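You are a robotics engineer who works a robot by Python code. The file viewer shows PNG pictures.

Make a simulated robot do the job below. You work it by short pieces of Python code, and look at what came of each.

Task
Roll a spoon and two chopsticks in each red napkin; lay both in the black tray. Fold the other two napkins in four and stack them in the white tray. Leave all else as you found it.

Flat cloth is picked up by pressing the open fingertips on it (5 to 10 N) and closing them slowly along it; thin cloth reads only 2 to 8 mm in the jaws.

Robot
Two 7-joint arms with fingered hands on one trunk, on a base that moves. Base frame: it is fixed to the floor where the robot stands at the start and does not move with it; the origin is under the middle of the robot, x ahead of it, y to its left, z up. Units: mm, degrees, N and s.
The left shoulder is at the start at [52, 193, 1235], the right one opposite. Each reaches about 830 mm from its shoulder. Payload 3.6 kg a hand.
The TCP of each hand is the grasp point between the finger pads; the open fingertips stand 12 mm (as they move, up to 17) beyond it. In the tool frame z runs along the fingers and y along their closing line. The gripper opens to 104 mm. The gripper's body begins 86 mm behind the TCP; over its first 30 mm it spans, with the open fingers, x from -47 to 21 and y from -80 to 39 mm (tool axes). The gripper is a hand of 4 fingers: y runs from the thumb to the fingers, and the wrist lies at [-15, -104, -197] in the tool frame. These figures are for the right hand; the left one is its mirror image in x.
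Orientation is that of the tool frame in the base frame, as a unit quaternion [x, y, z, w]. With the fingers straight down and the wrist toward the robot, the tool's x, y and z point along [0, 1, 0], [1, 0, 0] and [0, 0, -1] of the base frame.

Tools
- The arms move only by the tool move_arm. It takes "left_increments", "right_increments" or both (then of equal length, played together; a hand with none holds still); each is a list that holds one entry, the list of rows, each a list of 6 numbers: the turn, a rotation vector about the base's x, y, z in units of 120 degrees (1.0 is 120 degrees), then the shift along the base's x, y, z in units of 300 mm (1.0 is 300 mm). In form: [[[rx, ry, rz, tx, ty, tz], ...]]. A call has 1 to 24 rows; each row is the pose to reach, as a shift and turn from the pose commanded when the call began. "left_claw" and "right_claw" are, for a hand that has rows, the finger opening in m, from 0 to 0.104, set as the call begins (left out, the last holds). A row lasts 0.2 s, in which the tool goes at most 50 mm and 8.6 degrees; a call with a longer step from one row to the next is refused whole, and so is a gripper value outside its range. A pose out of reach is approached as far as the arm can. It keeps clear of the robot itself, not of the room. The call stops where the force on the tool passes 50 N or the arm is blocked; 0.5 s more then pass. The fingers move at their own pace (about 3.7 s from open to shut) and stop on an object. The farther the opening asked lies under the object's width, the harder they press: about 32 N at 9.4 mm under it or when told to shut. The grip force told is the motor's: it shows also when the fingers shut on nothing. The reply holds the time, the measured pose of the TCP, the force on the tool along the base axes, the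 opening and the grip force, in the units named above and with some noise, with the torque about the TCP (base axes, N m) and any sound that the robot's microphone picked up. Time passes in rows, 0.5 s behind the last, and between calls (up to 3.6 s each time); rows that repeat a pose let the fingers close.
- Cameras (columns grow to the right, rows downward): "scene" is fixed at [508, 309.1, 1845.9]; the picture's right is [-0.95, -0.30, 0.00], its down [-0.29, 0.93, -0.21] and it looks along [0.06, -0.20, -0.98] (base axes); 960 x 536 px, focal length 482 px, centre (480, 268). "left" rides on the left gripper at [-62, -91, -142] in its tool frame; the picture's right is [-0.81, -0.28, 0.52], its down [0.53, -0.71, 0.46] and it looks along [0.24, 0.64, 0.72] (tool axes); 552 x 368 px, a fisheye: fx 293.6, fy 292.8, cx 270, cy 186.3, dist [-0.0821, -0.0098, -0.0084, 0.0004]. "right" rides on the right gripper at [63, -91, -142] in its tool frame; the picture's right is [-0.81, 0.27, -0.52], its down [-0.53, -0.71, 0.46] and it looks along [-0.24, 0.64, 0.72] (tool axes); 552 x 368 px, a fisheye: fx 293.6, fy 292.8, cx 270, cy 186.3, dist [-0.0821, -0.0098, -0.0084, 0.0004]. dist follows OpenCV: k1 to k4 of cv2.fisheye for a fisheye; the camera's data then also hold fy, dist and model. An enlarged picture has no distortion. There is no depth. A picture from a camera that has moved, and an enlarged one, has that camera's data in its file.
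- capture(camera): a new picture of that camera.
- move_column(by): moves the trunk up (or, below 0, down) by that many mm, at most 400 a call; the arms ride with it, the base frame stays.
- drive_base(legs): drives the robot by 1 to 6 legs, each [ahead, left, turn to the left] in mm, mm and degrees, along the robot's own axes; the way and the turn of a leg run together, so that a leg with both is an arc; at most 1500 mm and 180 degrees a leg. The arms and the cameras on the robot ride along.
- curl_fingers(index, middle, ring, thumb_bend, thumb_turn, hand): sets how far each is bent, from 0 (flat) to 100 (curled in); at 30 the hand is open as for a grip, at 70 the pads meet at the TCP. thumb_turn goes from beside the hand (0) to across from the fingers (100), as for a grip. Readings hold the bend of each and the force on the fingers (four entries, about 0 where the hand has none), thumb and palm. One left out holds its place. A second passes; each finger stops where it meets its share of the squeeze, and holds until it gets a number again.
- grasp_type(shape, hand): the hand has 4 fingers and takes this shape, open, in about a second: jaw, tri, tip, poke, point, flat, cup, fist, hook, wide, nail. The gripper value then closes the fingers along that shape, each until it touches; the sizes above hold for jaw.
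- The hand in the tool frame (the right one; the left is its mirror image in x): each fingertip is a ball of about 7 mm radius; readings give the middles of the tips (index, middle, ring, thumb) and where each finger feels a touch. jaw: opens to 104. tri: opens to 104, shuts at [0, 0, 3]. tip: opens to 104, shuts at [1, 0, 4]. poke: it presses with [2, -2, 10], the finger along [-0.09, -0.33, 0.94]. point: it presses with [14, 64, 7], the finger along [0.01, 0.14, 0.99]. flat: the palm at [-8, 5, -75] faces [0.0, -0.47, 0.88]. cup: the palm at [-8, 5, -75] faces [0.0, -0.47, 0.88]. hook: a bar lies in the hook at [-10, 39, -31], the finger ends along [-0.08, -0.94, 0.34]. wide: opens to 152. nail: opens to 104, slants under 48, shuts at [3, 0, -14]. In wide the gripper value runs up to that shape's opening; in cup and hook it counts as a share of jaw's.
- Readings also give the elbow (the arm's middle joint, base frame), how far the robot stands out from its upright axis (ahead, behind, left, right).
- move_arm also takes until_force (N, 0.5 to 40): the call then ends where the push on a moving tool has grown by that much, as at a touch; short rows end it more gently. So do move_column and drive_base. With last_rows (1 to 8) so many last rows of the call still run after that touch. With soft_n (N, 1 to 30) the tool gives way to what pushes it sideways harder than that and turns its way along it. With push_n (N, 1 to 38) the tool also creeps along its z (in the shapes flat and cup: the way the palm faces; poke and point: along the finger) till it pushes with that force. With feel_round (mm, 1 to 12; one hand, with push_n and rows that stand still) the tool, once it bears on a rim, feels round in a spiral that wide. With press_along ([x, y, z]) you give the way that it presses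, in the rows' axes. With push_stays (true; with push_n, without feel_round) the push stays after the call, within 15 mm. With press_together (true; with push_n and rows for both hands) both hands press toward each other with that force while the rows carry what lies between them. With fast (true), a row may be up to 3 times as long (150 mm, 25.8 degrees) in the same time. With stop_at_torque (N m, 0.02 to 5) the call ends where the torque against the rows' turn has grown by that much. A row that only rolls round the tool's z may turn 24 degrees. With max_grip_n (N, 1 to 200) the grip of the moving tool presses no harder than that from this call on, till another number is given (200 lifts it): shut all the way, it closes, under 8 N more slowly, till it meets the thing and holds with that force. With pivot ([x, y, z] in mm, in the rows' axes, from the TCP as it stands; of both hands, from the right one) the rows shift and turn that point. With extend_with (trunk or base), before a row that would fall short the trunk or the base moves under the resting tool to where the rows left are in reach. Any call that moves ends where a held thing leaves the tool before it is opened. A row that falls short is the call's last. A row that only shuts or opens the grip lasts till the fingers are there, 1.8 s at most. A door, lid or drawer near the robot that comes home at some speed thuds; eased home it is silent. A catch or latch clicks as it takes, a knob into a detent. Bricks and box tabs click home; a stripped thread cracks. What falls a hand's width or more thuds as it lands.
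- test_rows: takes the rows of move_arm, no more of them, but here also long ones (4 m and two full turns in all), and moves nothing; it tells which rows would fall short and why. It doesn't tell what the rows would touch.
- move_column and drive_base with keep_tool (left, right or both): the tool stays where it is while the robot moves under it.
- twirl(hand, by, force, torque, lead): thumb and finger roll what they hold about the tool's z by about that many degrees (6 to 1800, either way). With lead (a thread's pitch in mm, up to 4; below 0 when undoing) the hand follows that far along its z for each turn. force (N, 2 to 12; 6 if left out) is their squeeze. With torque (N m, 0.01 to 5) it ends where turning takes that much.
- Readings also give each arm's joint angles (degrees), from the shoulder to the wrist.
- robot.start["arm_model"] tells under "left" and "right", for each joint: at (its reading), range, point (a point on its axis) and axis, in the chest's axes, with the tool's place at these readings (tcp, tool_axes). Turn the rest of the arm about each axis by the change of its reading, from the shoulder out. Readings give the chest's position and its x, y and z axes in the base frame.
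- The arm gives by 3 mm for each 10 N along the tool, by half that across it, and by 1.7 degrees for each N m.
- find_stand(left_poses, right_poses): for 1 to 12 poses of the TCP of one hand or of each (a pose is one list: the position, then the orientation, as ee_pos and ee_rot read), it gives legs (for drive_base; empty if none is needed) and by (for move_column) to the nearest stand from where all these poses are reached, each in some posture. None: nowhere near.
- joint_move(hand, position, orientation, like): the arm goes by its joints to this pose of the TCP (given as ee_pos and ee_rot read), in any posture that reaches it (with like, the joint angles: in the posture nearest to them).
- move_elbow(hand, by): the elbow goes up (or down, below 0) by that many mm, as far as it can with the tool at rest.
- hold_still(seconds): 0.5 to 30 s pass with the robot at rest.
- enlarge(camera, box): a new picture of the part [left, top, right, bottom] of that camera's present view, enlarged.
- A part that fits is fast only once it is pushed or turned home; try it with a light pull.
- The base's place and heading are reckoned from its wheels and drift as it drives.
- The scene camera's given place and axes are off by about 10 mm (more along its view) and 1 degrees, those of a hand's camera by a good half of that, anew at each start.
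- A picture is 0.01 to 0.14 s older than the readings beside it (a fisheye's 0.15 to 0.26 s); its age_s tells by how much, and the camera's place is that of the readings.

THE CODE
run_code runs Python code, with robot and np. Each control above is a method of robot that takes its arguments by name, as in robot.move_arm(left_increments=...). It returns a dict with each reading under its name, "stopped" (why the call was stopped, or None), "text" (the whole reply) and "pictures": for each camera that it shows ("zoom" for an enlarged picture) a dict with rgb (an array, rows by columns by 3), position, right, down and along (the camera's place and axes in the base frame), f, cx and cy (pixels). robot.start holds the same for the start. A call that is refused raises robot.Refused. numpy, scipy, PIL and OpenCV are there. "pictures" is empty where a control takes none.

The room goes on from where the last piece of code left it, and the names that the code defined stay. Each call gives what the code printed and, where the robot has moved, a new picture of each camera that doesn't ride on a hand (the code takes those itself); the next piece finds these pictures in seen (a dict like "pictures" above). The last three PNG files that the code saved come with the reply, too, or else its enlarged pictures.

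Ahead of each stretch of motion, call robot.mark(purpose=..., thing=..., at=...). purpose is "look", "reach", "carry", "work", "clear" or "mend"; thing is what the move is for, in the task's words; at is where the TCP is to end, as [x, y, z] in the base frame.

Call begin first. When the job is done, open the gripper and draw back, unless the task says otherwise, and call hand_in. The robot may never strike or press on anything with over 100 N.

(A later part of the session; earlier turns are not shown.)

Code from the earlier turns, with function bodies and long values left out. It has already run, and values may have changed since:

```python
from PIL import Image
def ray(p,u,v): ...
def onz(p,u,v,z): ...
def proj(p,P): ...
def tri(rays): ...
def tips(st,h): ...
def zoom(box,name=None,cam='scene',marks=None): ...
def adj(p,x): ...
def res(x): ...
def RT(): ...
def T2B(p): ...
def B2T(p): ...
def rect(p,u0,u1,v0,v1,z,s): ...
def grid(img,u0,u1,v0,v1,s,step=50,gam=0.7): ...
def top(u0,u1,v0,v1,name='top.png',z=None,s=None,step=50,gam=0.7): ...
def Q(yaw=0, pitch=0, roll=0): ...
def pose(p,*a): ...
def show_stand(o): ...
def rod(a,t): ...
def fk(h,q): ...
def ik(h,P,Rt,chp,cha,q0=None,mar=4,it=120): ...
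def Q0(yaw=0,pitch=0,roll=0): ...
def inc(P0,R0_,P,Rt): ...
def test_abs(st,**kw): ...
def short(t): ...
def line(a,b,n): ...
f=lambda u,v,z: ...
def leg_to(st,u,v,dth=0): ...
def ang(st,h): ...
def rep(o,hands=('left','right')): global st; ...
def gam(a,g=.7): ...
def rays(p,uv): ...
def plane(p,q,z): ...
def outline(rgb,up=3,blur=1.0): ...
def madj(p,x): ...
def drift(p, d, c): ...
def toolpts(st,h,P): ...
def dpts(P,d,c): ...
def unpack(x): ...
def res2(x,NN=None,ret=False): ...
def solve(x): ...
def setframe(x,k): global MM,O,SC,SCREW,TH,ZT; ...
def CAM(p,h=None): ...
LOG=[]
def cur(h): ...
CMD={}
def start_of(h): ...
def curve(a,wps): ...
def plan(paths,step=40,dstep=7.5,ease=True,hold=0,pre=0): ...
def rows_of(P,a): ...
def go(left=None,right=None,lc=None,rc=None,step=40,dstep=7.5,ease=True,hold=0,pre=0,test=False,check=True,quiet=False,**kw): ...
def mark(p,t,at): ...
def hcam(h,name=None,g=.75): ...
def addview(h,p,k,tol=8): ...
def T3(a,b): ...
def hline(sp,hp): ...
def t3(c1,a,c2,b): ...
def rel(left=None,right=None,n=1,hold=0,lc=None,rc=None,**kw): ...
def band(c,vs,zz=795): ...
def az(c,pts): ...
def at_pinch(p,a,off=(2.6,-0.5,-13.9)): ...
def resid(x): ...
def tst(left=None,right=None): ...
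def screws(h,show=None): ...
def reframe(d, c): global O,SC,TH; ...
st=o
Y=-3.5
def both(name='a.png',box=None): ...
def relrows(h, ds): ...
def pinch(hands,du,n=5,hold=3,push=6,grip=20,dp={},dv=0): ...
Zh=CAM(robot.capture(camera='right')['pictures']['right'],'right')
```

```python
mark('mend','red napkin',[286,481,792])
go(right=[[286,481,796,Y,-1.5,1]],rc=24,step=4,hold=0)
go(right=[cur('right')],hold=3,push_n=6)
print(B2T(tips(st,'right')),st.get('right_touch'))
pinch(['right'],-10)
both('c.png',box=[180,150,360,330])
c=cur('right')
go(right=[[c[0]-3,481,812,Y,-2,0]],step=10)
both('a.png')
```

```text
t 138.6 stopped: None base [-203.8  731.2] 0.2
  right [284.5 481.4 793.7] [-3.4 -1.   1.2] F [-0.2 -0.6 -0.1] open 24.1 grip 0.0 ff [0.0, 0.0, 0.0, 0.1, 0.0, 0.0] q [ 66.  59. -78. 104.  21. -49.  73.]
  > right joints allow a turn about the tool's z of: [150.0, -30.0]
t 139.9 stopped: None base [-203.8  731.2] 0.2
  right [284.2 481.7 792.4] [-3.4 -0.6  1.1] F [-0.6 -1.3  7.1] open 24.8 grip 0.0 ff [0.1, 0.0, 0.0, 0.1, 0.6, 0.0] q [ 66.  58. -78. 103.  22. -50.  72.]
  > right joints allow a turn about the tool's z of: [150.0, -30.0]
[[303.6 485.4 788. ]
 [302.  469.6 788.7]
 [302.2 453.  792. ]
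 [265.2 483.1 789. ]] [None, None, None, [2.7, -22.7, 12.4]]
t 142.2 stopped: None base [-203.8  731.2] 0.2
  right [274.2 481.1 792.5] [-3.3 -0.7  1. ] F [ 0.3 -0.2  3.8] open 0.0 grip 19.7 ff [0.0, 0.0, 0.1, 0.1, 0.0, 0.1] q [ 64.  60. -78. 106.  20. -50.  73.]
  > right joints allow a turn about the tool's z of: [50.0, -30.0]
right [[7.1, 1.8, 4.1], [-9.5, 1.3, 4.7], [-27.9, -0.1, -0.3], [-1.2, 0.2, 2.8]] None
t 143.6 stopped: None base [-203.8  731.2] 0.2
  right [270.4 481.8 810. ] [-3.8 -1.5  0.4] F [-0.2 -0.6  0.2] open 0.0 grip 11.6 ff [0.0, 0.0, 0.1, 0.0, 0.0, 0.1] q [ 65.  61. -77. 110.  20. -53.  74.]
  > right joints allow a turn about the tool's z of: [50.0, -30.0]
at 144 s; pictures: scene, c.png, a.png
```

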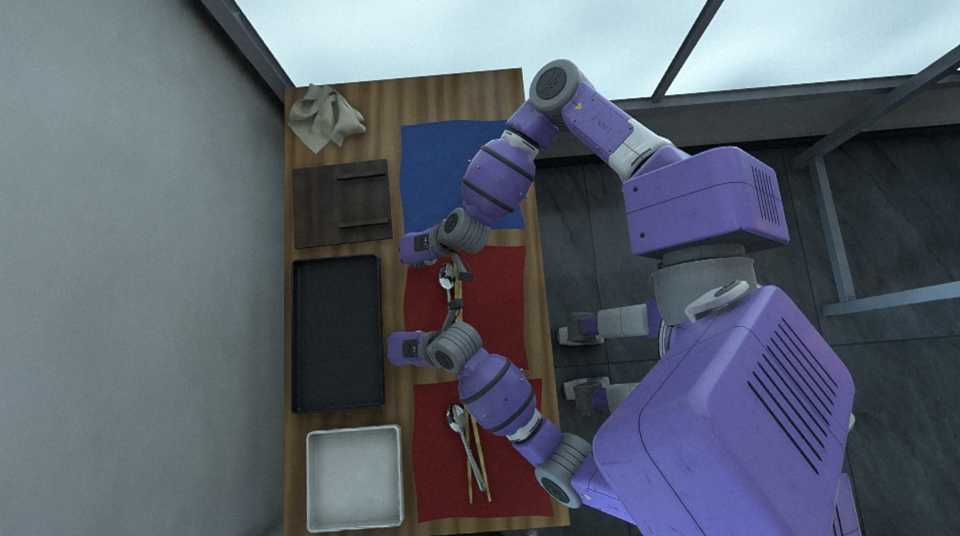

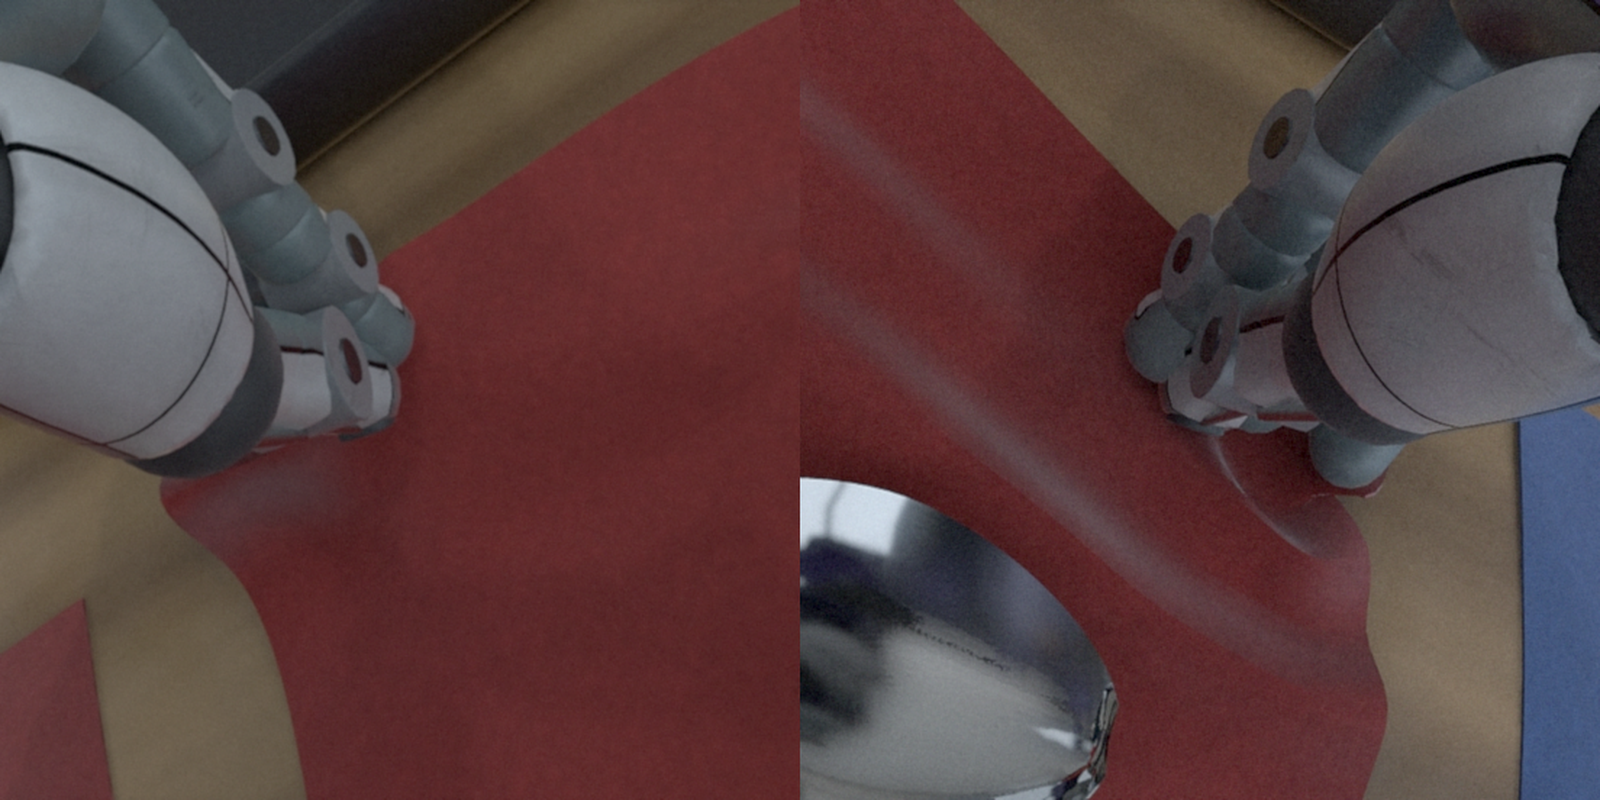

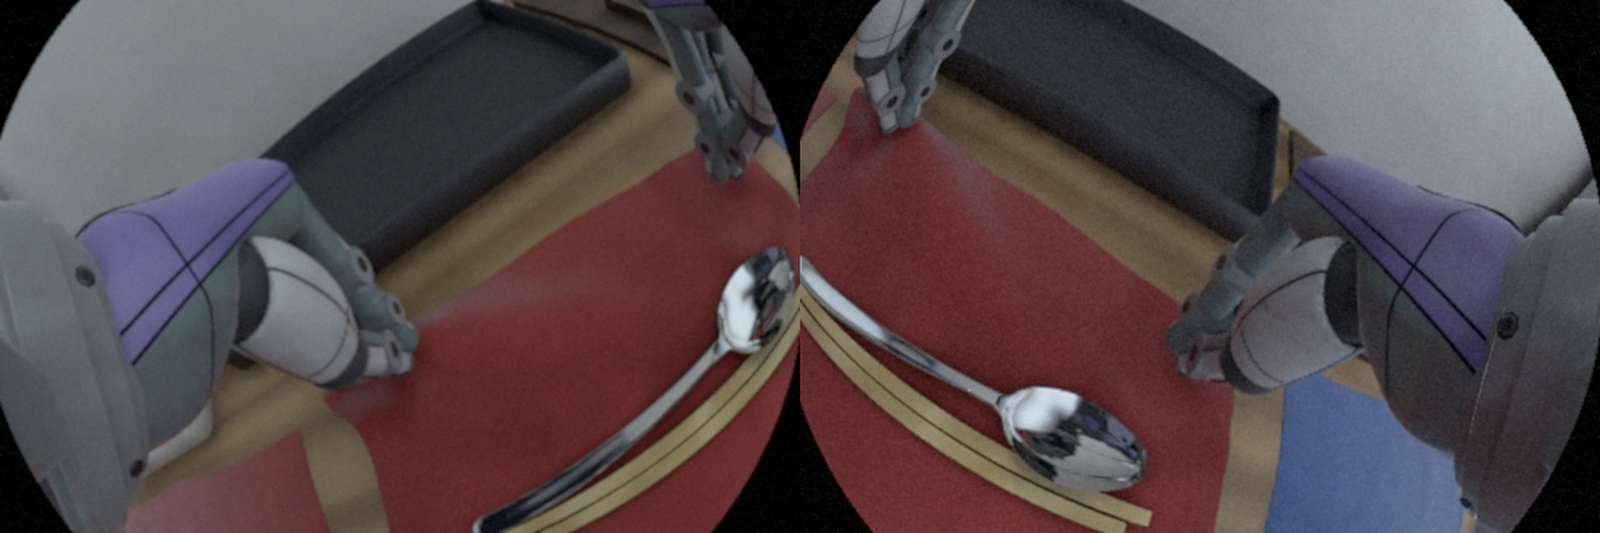

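```python
Zh=CAM(robot.capture(camera='right')['pictures']['right'],'right');grid(rect(Zh,200,380,400,640,779.5,4),200,380,400,640,4,10).save('b.png')
go(right=[[279,480,796,Y,-3,0]],rc=38,step=2.5,hold=0)
go(right=[cur('right')],hold=3,push_n=8)
print(B2T(tips(st,'right')),st.get('right_touch'))
Za=zoom([180,150,360,330],cam='right')
n=9
rows=relrows('right',[[0,0,0,0,-5*min(1,(i+1)/n)**1.5] for i in range(n+2)])
o=robot.move_arm(right_increments=rows,right_claw=0.,push_n=8,max_grip_n=7);CMD.pop('right',None);rep(o,['right']);print(st['right_fingertips'],st.get('right_touch'))
Zb=zoom([180,150,360,330],cam='right');Image.fromarray(gam(np.hstack([Za['rgb'],Zb['rgb']]))).resize((1500,750),Image.LANCZOS).save('a.png')
both('c.png')
```

```text
t 146.5 stopped: None base [-203.8  731.2] 0.2
  right [278.  480.9 793.5] [-3.8 -2.6  0.3] F [-0.6 -0.3  0.6] open 38.5 grip 0.0 ff [0.1, 0.1, 0.1, 0.0, 0.0, 0.1] q [ 63.  59. -77. 106.  17. -51.  75.]
  > right joints allow a turn about the tool's z of: [40.0, -40.0]
t 147.5 stopped: None base [-203.8  731.2] 0.2
  right [278.1 481.2 793.8] [-3.8 -2.3  0.6] F [-1.2 -0.5  8.8] open 36.0 grip 0.1 ff [0.1, 0.0, 0.1, 0.1, 1.5, 0.0] q [ 63.  59. -77. 106.  18. -51.  75.]
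  > right joints allow a turn about the tool's z of: [40.0, -40.0]
[[304.5 485.6 790.7]
 [304.3 467.4 790.6]
 [301.6 451.7 793.9]
 [251.4 483.1 790. ]] [None, None, None, [3.1, -30.5, 12.3]]
t 150.0 stopped: None base [-203.7  731.1] 0.2
  right [278.7 481.8 794.5] [-3.6 -7.7  0.5] F [-1.   0.7  8.1] open 0.0 grip 7.3 ff [0.0, 0.0, 0.0, 0.0, 3.1, 0.1] q [ 59.  60. -75. 107.   7. -50.  81.]
  > right joints allow a turn about the tool's z of: [40.0, -40.0]
[[6.1, 1.4, 4.4], [-10.1, -0.2, 4.4], [-27.9, 0.8, -0.2], [-1.6, -10.5, 3.8]] [None, None, None, [3.0, -13.7, 13.0]]
at 150 s; pictures: scene, b.png, a.png, c.png
```

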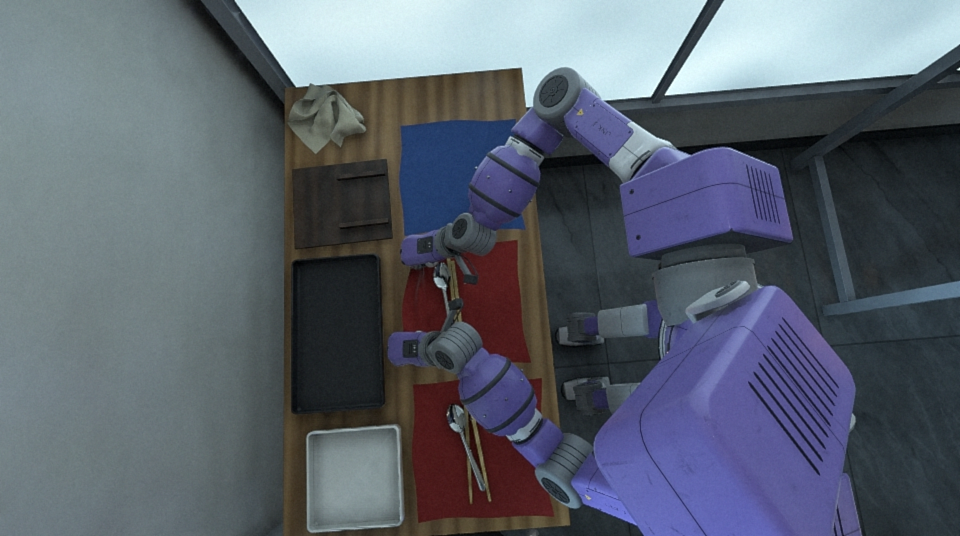

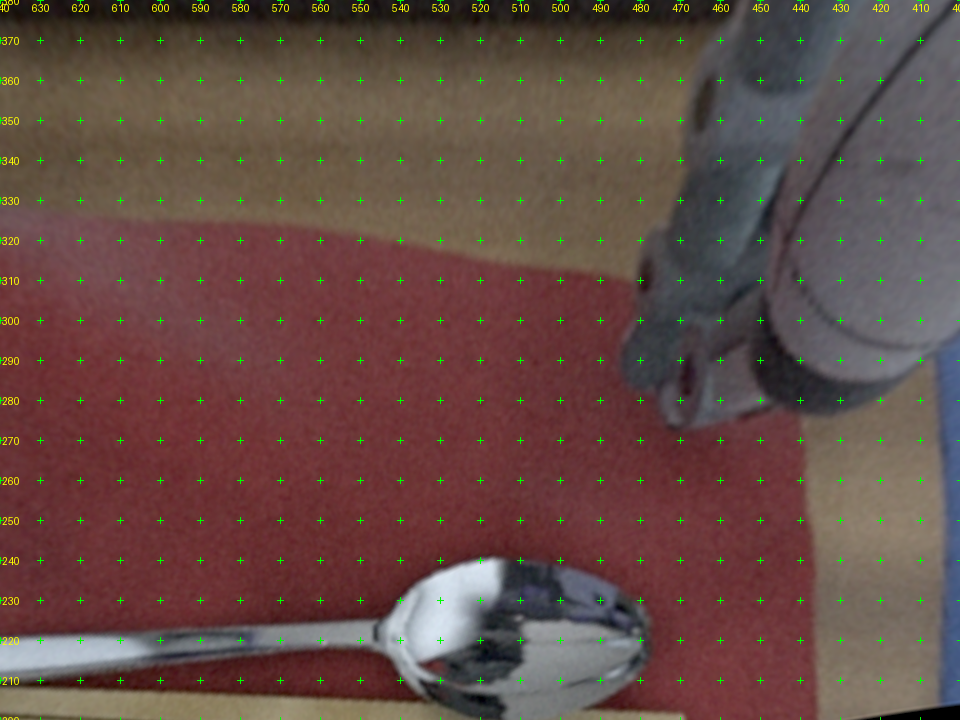

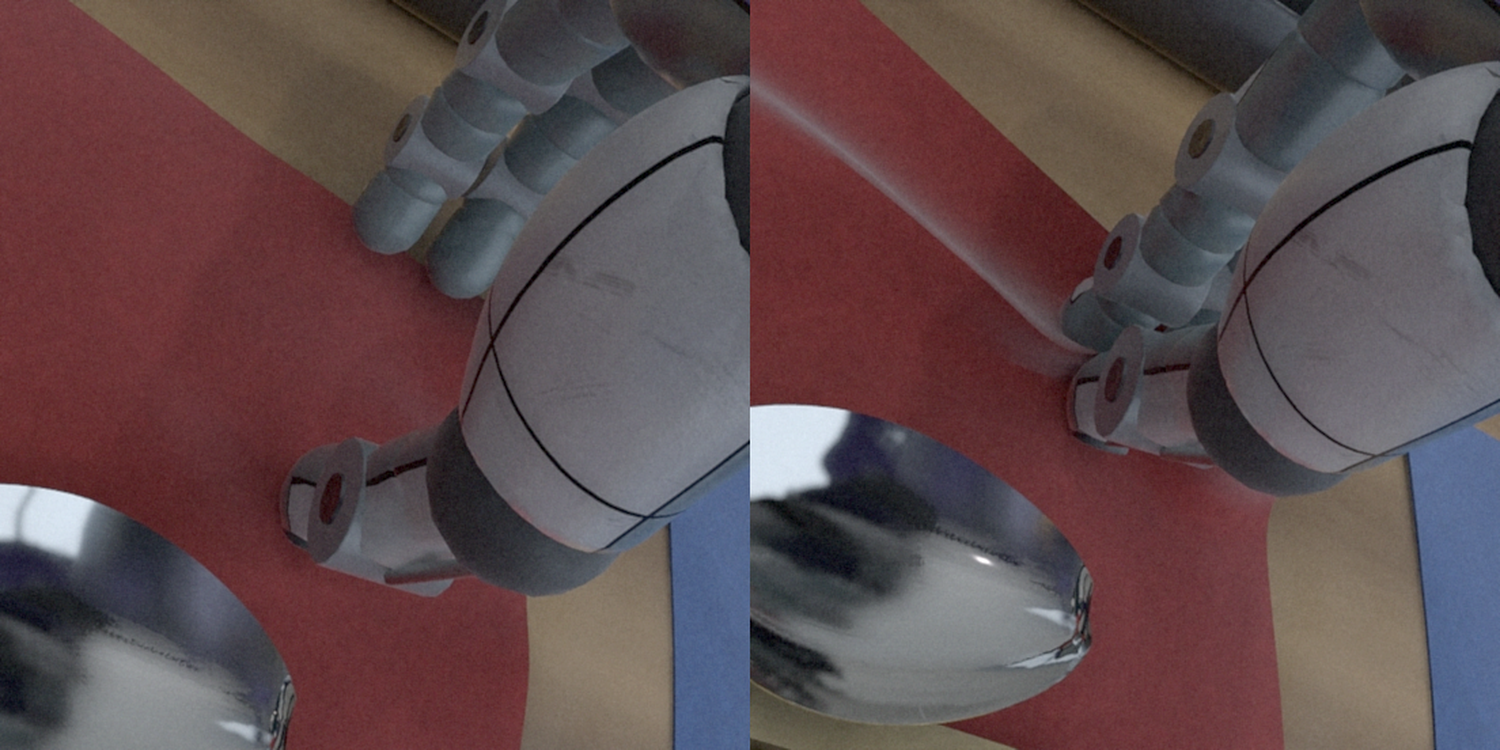

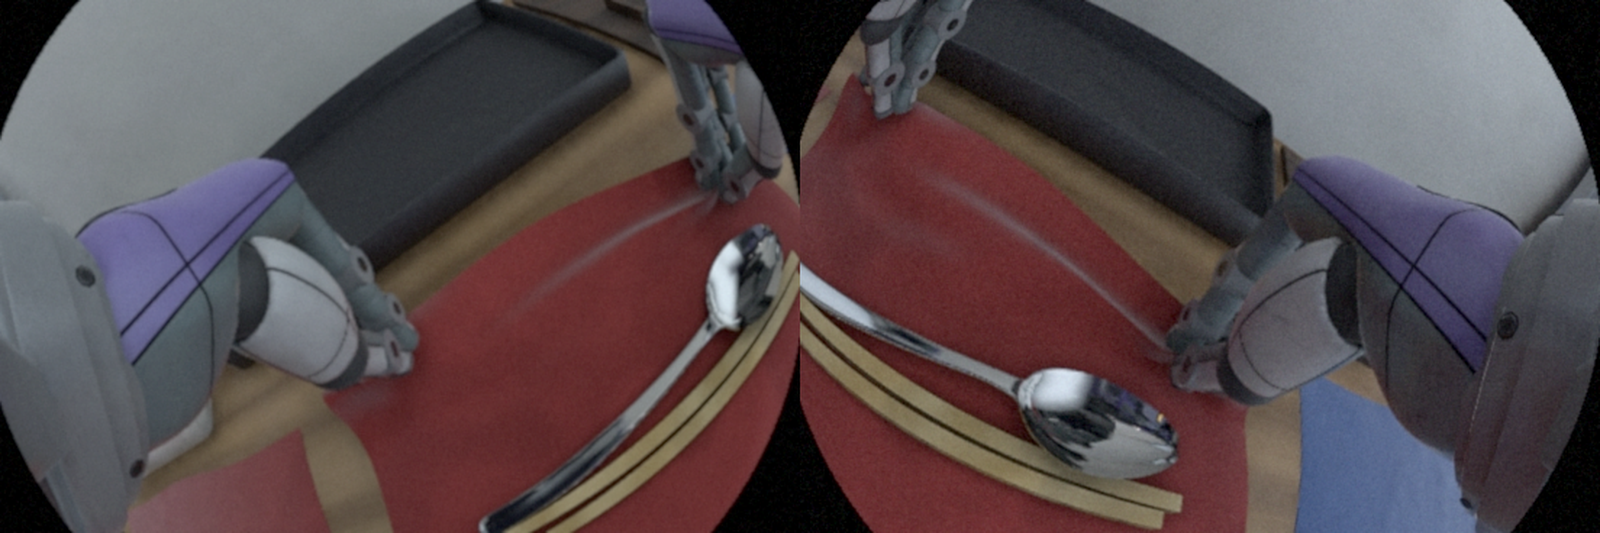

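```python
mark('work','red napkin',[190,480,800])
go(right=[[276,481.5,816,Y,-8,0]],step=8,rc=0,max_grip_n=12)
print(st['right_fingertips'],st.get('right_touch'))
both('a.png')
im,s=top(20,380,400,760,'b.png',s=2.2,step=20)
```

```text
t 151.5 stopped: None base [-203.8  731.2] 0.2
  right [275.5 480.1 813.1] [-3.6 -8.2 -0.4] F [-0.2  0.2 -0.3] open 0.0 grip 12.0 ff [0.1, 0.0, 0.0, 0.0, 0.0, 0.0] q [ 60.  62. -75. 111.   8. -52.  80.]
  > right joints allow a turn about the tool's z of: [50.0, -40.0]
[[9.5, 0.0, 3.8], [-10.6, 1.2, 4.8], [-27.8, -0.6, 0.0], [-0.9, -7.3, 4.4]] None
at 152 s; pictures: scene, a.png, b.png
```

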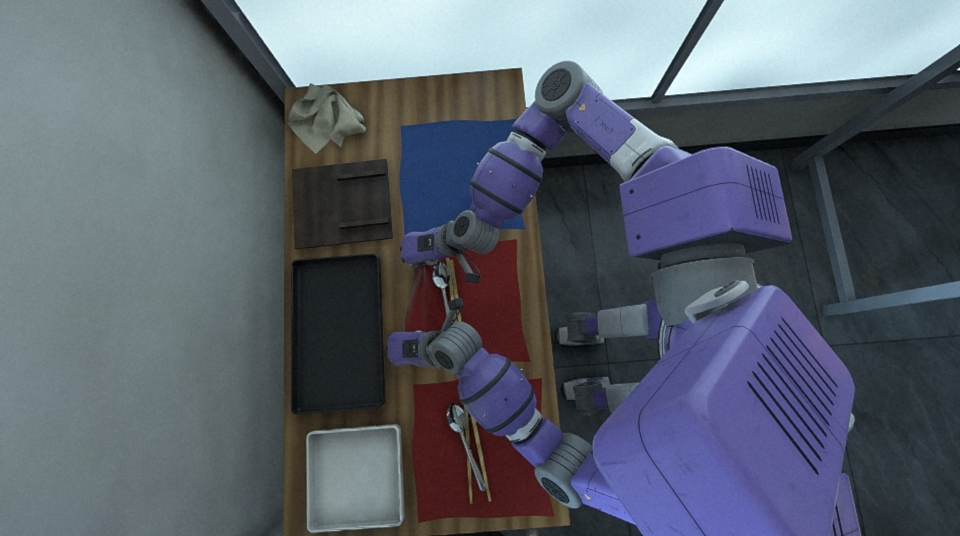

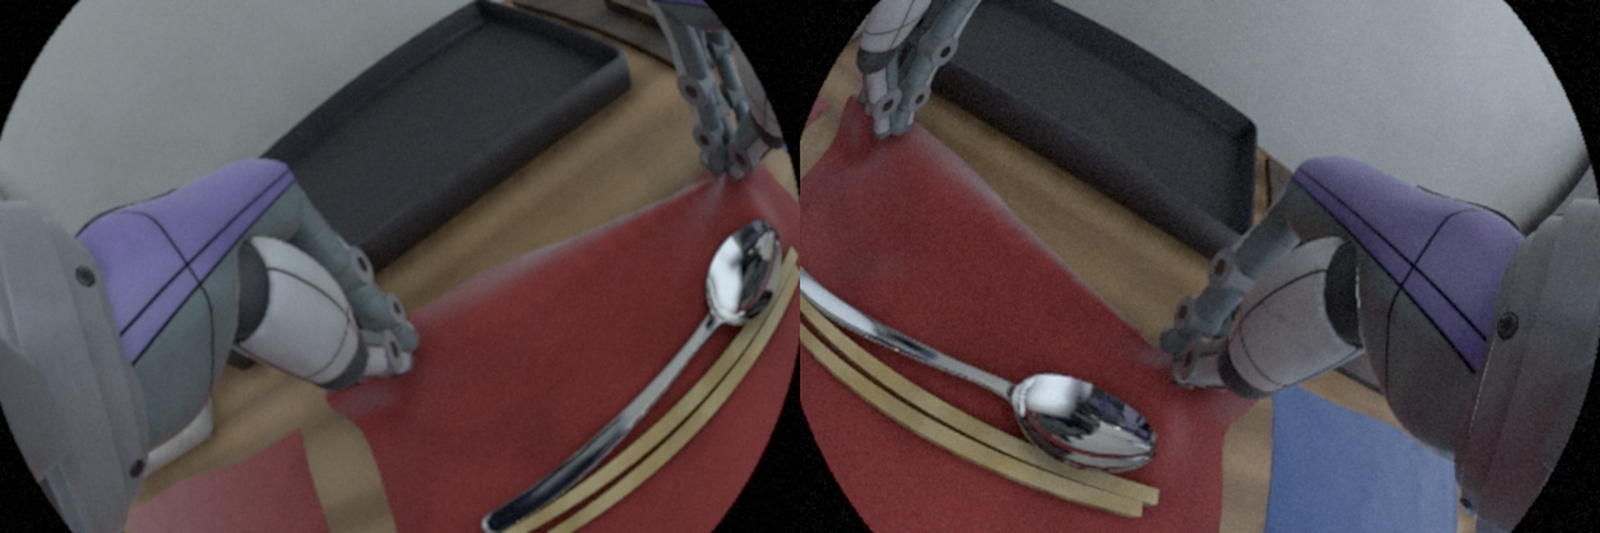

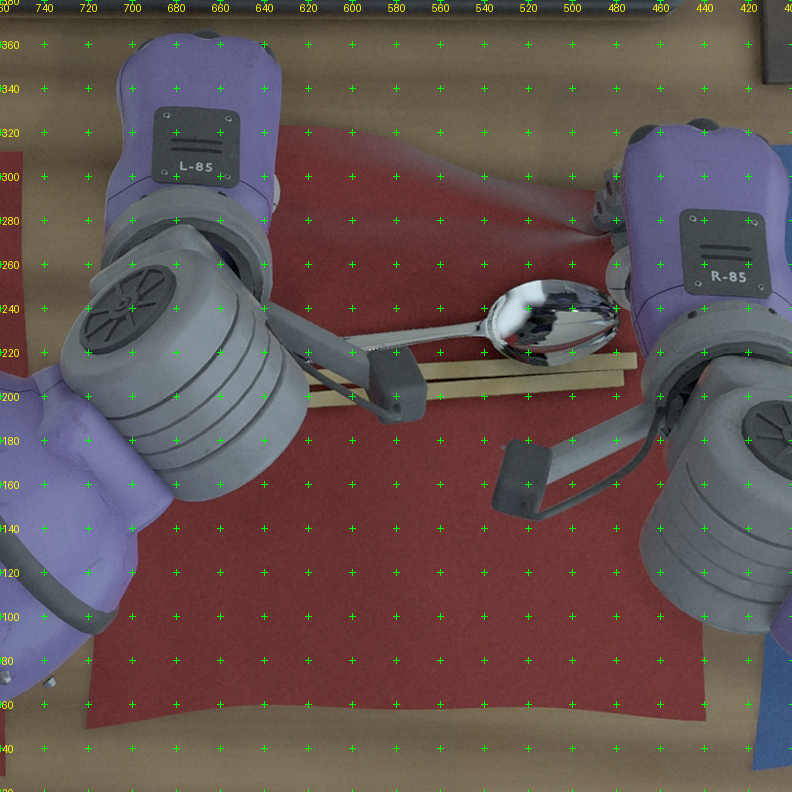

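```python
go(left=[[272,662,832,-2,-9,0],[225,661,836,0,-16,0],[180,660,820,0,-22,0],[160,660,800,0,-24,0]],
   right=[[260,481,820,-2,-13,0],[243,482,820,0,-18,0],[224,483,816,0,-23,0],[210,483,811,0,-27,0]],step=14,dstep=3)
both('a.png')
im,s=top(20,380,400,760,'b.png',s=2.2,step=20)
```

```text
t 154.6 stopped: None base [-203.8  731.2] 0.2
  left [159.5 659.7 799.3] [  0.5 -24.   -0.4] F [ 0.2 -0.4 -0.3] open 0.0 grip 20.1 ff [0.0, 0.0, 0.0, 0.0, 0.1, 0.0] q [ 28.  10. -72. 105. -49. -79.  75.]
  right [210.  483.  810.8] [  0.2 -26.7   0.3] F [-0.  -0.1  0.5] open 0.0 grip 12.4 ff [0.1, 0.0, 0.0, 0.0, 0.0, 0.0] q [ 38.  67. -72. 119. -39. -54. 108.]
  > left joints allow a turn about the tool's z of: [280.0, -30.0]
  > right joints allow a turn about the tool's z of: [130.0, -300.0]
at 155 s; pictures: scene, a.png, b.png
```

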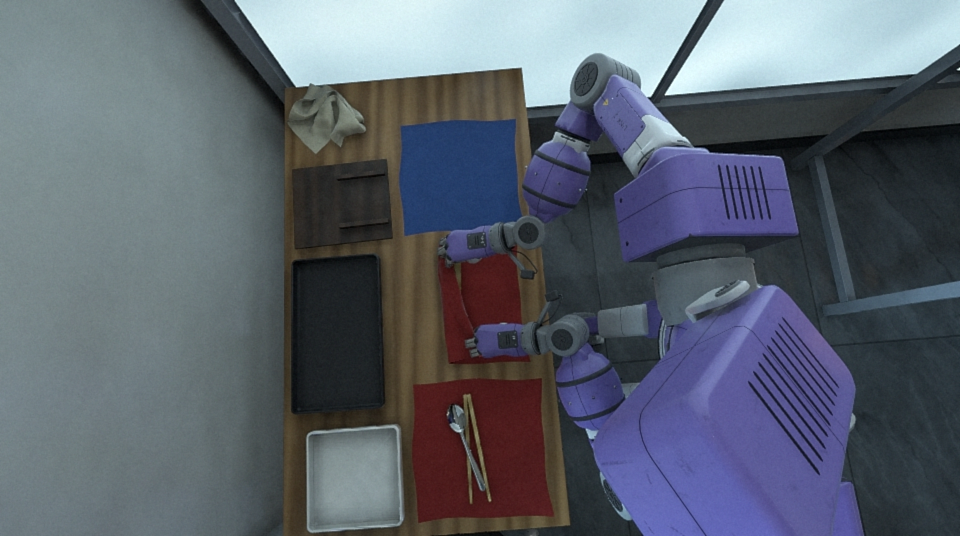

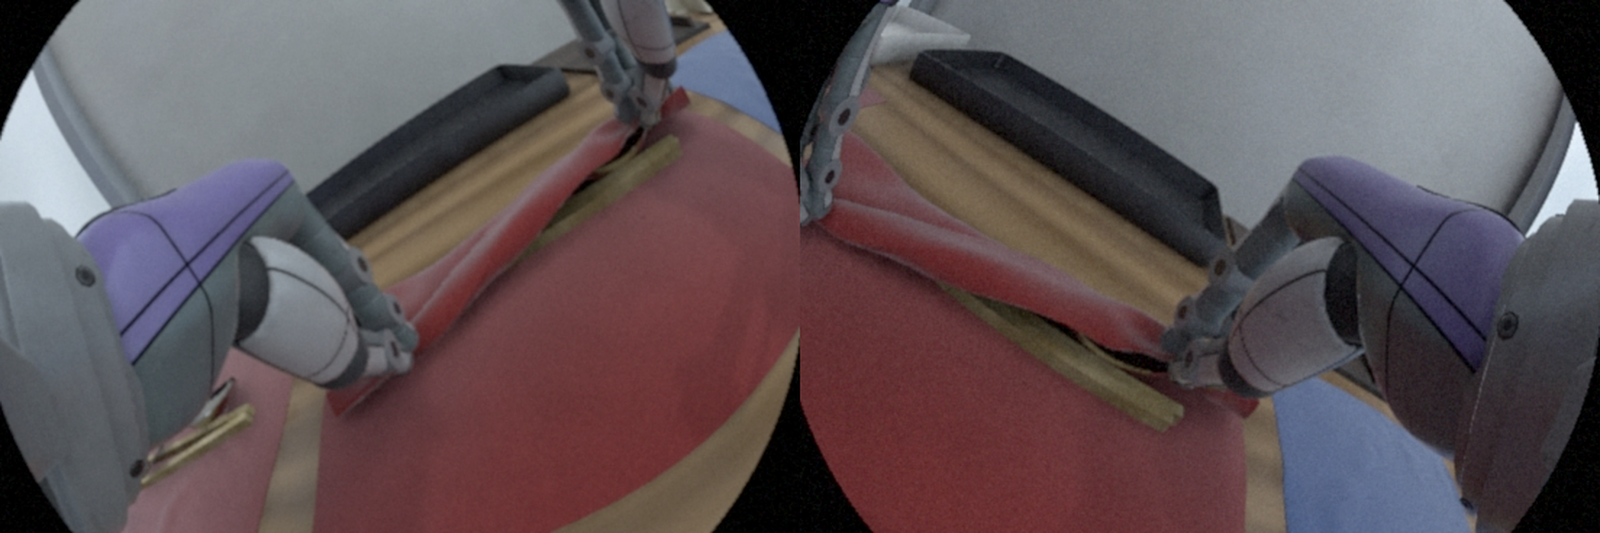

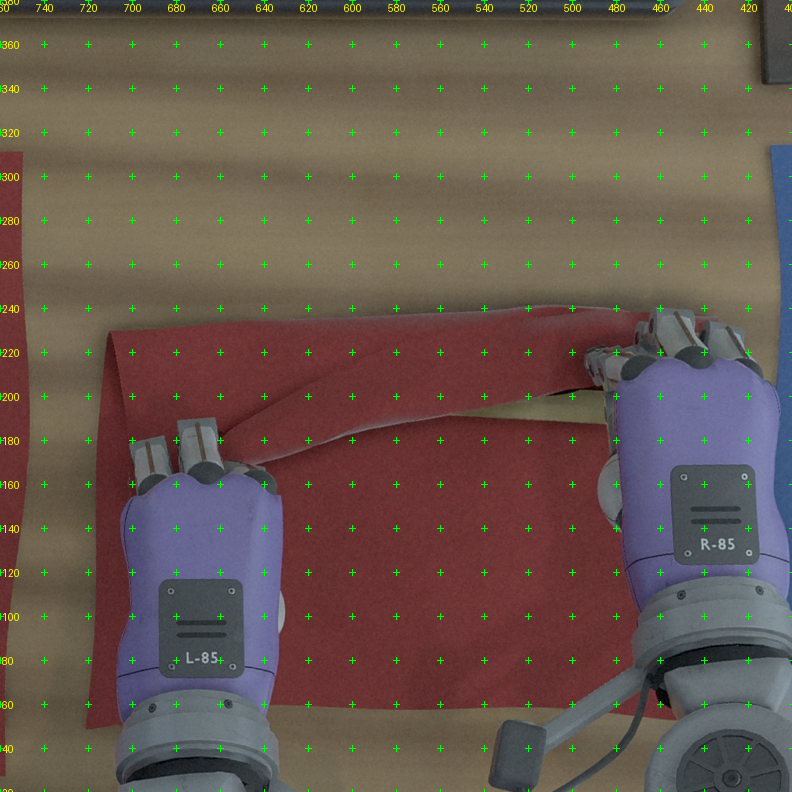

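```python
go(right=[[204,483,812,0,-27,0],[192,478,835,0,-22,0],[188,470,850,0,-15,0]],rc=34,step=9,dstep=3,pre=3)
both('a.png')
im,s=top(20,380,400,760,'b.png',s=2.2,step=20)
```

```text
t 158.1 stopped: None base [-203.8  731.2] 0.2
  right [188.3 470.7 849.6] [  0.1 -14.9   0.3] F [-0.7 -0.7  0. ] open 35.6 grip 0.1 ff [0.1, 0.1, 0.0, 0.0, 0.0, 0.1] q [ 44.  77. -70. 131. -13. -52.  94.]
  > right joints allow a turn about the tool's z of: [80.0, -40.0]
at 158 s; pictures: scene, a.png, b.png
```

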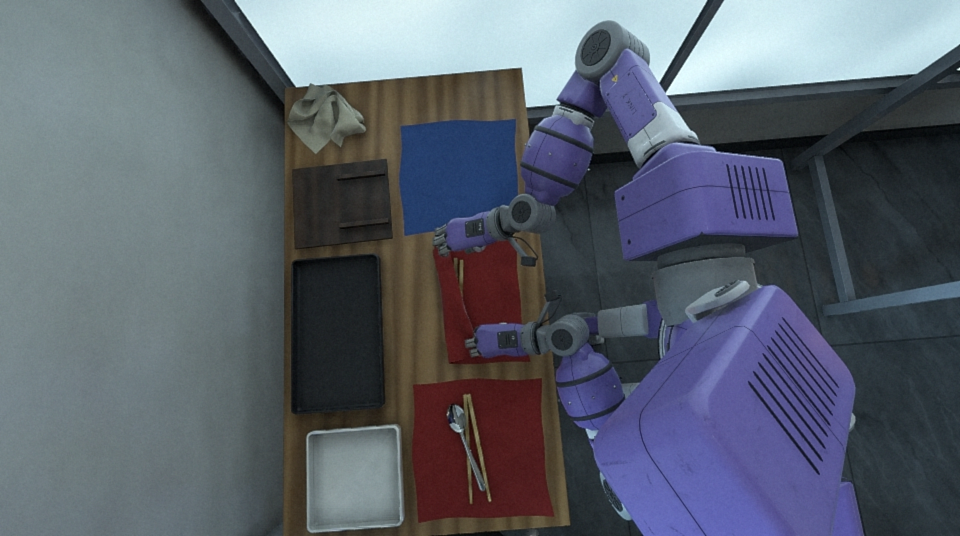

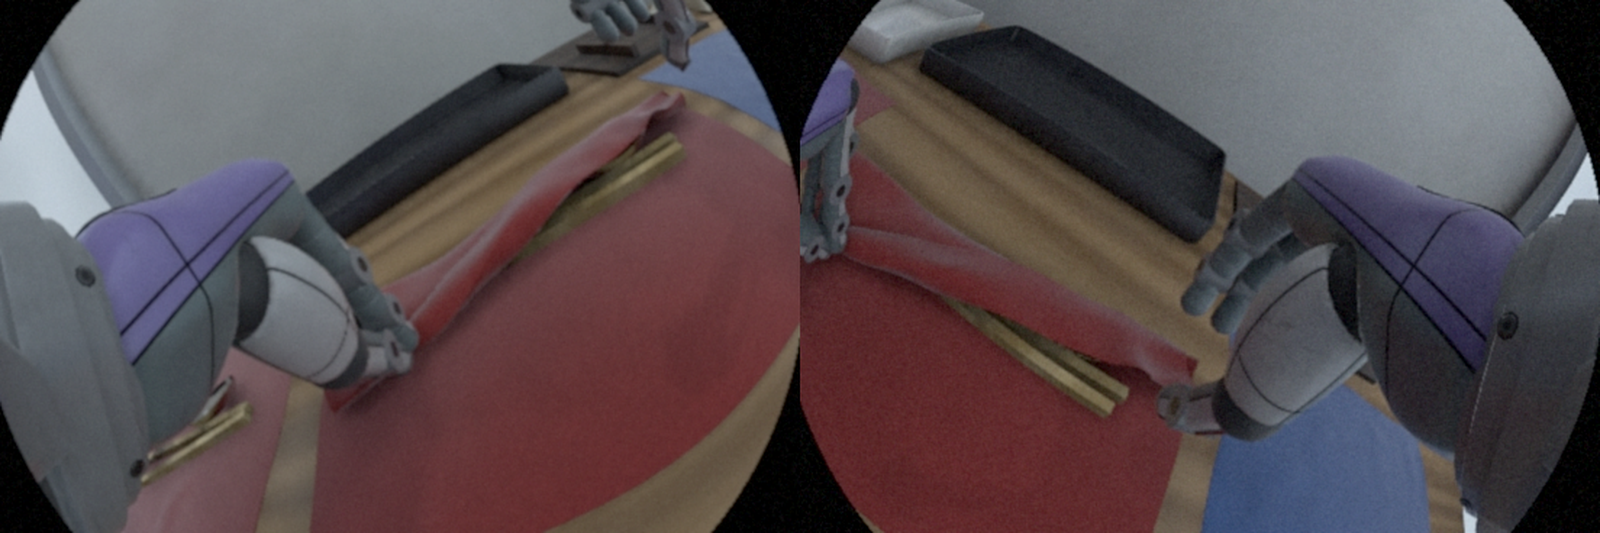

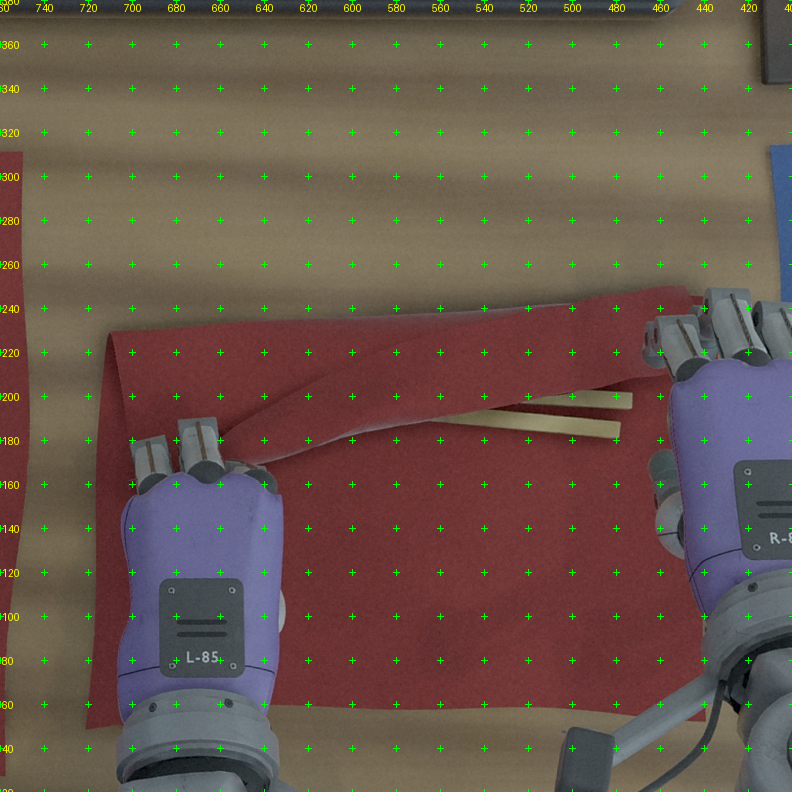

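```python
Zl=zoom([370,20,520,150],cam='left');Zr=zoom([130,150,330,330],cam='right')
Image.fromarray(gam(np.hstack([Zl['rgb'],Zr['rgb']]),.65)).resize((1600,800),Image.LANCZOS).save('a.png')
Z=zoom([400,225,500,315]);Image.fromarray(gam(Z['rgb'],.55)).save('b.png')
```

```text
at 158 s; pictures: a.png, b.png
```

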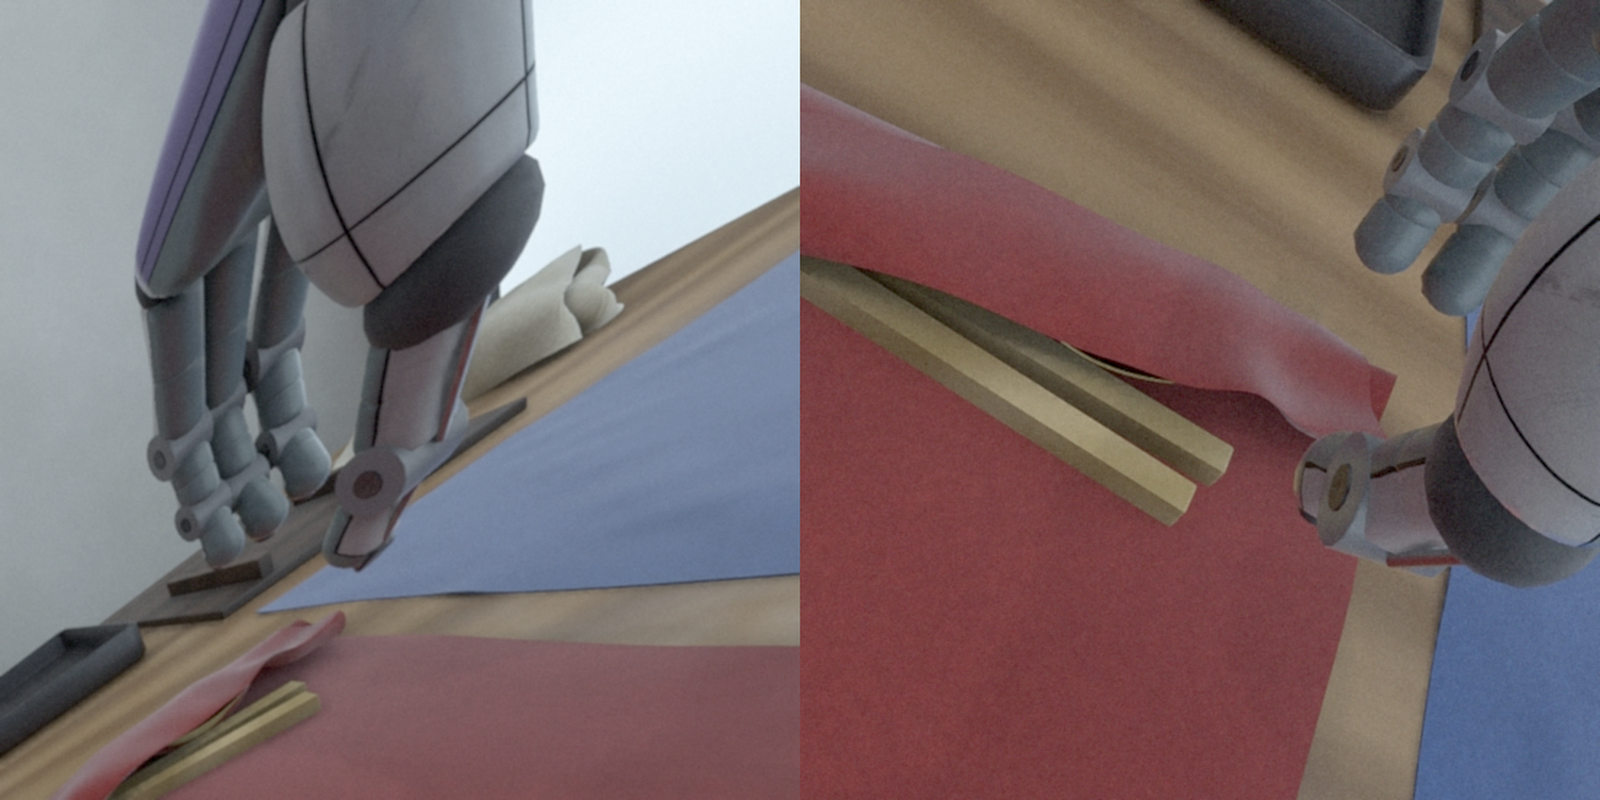

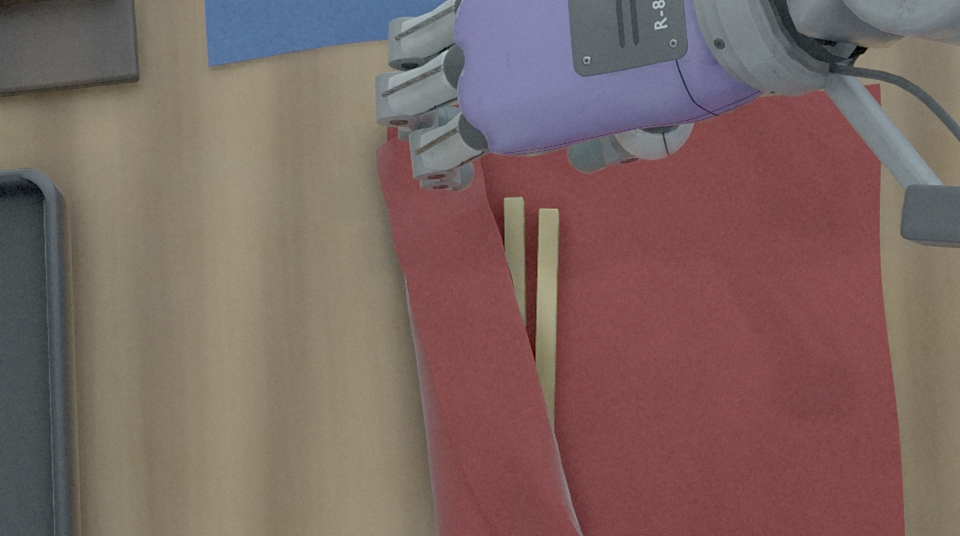

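```python
cs,cl,cr=CAM(Z),CAM(Zl,'left'),CAM(Zr,'right');kk=552/800
def T(*obs):
    X,e=tri([ray(c,*q) for c,q in obs]);return B2T(X),e
print('hem corner',T((cs,(377,153)),(cr,(554*kk,354*kk))))
print('crease end',T((cs,(388,128)),(cr,(596*kk,376*kk))))
print('with left cam',T((cs,(377,153)),(cl,(303*kk,621*kk))),T((cs,(388,128)),(cl,(303*kk,621*kk))),T((cr,(596*kk,376*kk)),(cl,(303*kk,621*kk))))
print('stick end',T((cs,(558,209)),(cr,(385*kk,512*kk))))
ims=[np.array(grid(rect(c,150,280,420,600,793,4),150,280,420,600,4,10,.6)) for c in (cs,cr,cl)]
Image.fromarray(np.vstack([np.hstack(ims[:2]),np.hstack([ims[2],ims[2]*0])])).save('a.png')
```

```text
hem corner (array([248.6, 449.5, 784.7]), [3.0, 3.0])
crease end (array([242.5, 440.4, 791.8]), [4.2, 4.2])
with left cam (array([243.9, 445.2, 789. ]), [9.5, 9.5]) (array([241.8, 440.3, 789.4]), [4.2, 4.2]) (array([245.7, 433.2, 787.7]), [0.8, 0.8])
stick end (array([180.5, 479.5, 786. ]), [1.2, 1.2])
at 158 s; pictures: a.png
```

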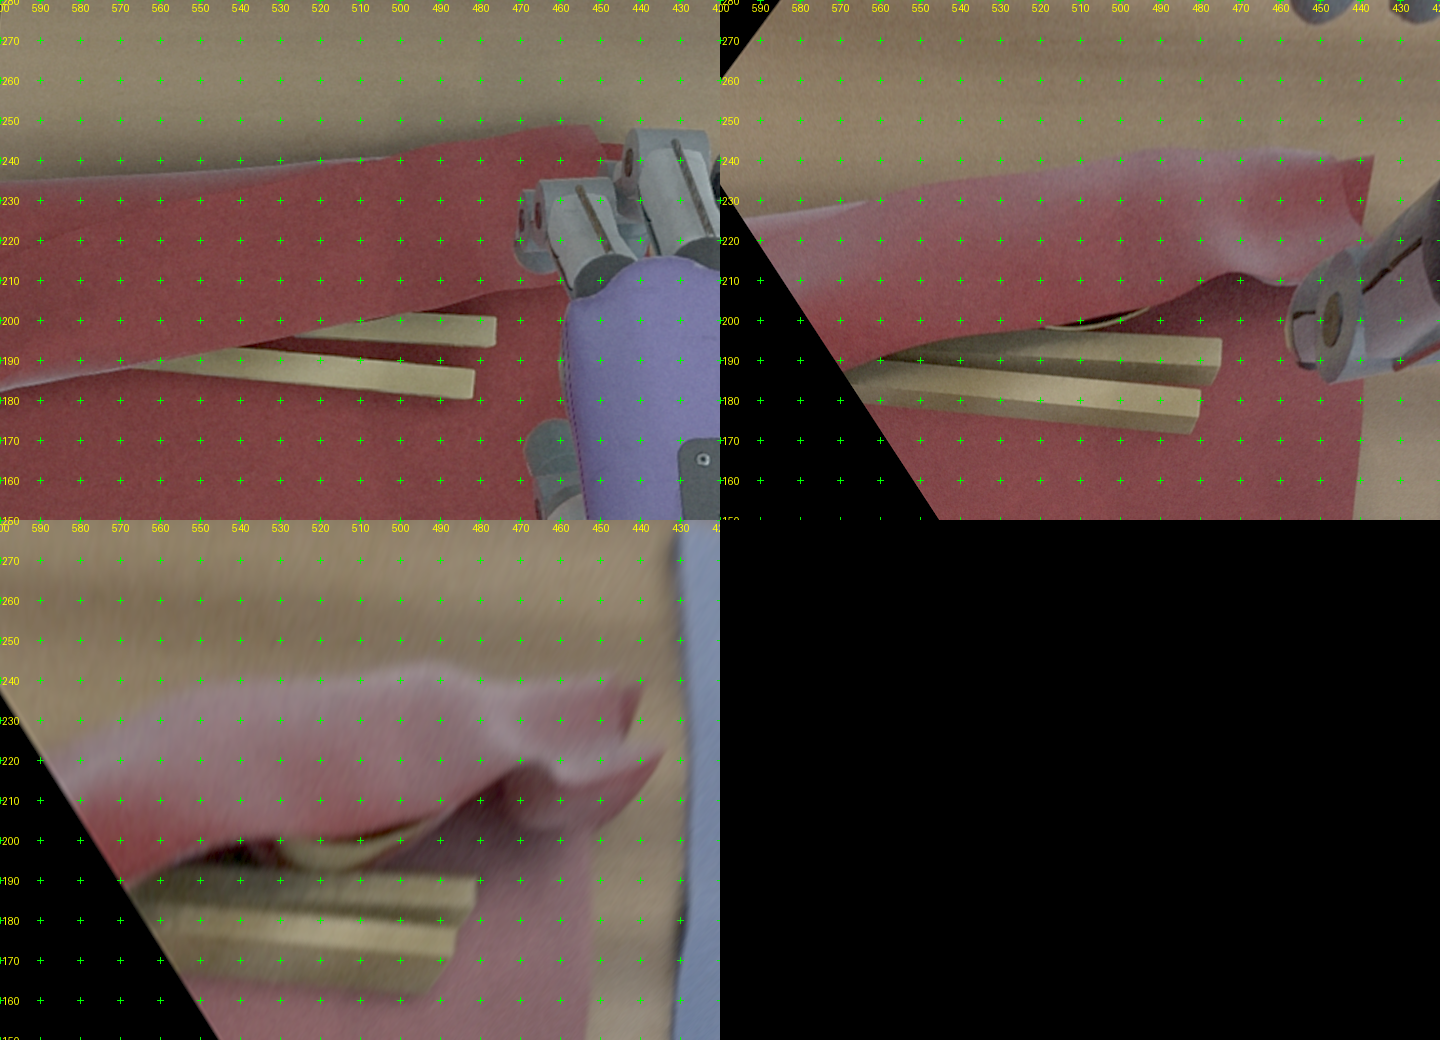

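```python
a=(0,14,0);off=(-2.5,29,4)
F=lambda u,z,v=468,a=a:at_pinch([u,v,z],a,off)
mark('mend','red napkin',F(170,797))
go(right=[F(250,835,a=(0,2,0)),F(266,800),F(263,789.5)],rc=44,step=16,dstep=5)
print(B2T(tips(st,'right')))
go(right=[F(252,789.5),F(246,793),F(241,801),F(232,805)],step=4)
both('a.png')
Zl=zoom([370,20,520,150],cam='left');Zr=zoom([150,130,350,310],cam='right')
Image.fromarray(gam(np.hstack([Zl['rgb'],Zr['rgb']]),.65)).resize((1600,800),Image.LANCZOS).save('b.png')
```

```text
t 160.2 stopped: None base [-203.8  731.2] 0.2
  right [236.1 470.9 800.1] [ 0.2 14.1  0.3] F [-0.1 -0.1  0.1] open 44.3 grip 0.0 ff [0.0, 0.0, 0.0, 0.0, 0.0, 0.0] q [ 65.  61. -74. 105.  44. -57.  53.]
  > right joints allow a turn about the tool's z of: [150.0, -140.0]
[[262.9 476.8 788.7]
 [263.8 460.7 789.5]
 [264.5 443.4 792.8]
 [207.  470.4 804.6]]
t 162.9 stopped: None base [-203.8  731.2] 0.2
  right [204.3 470.7 815.3] [ 0.2 14.1  0.1] F [-0.5 -0.5  0. ] open 44.3 grip 0.1 ff [0.0, 0.1, 0.0, 0.0, 0.0, 0.0] q [ 63.  66. -73. 114.  42. -59.  57.]
  > right joints allow a turn about the tool's z of: [130.0, -200.0]
at 163 s; pictures: scene, a.png, b.png
```

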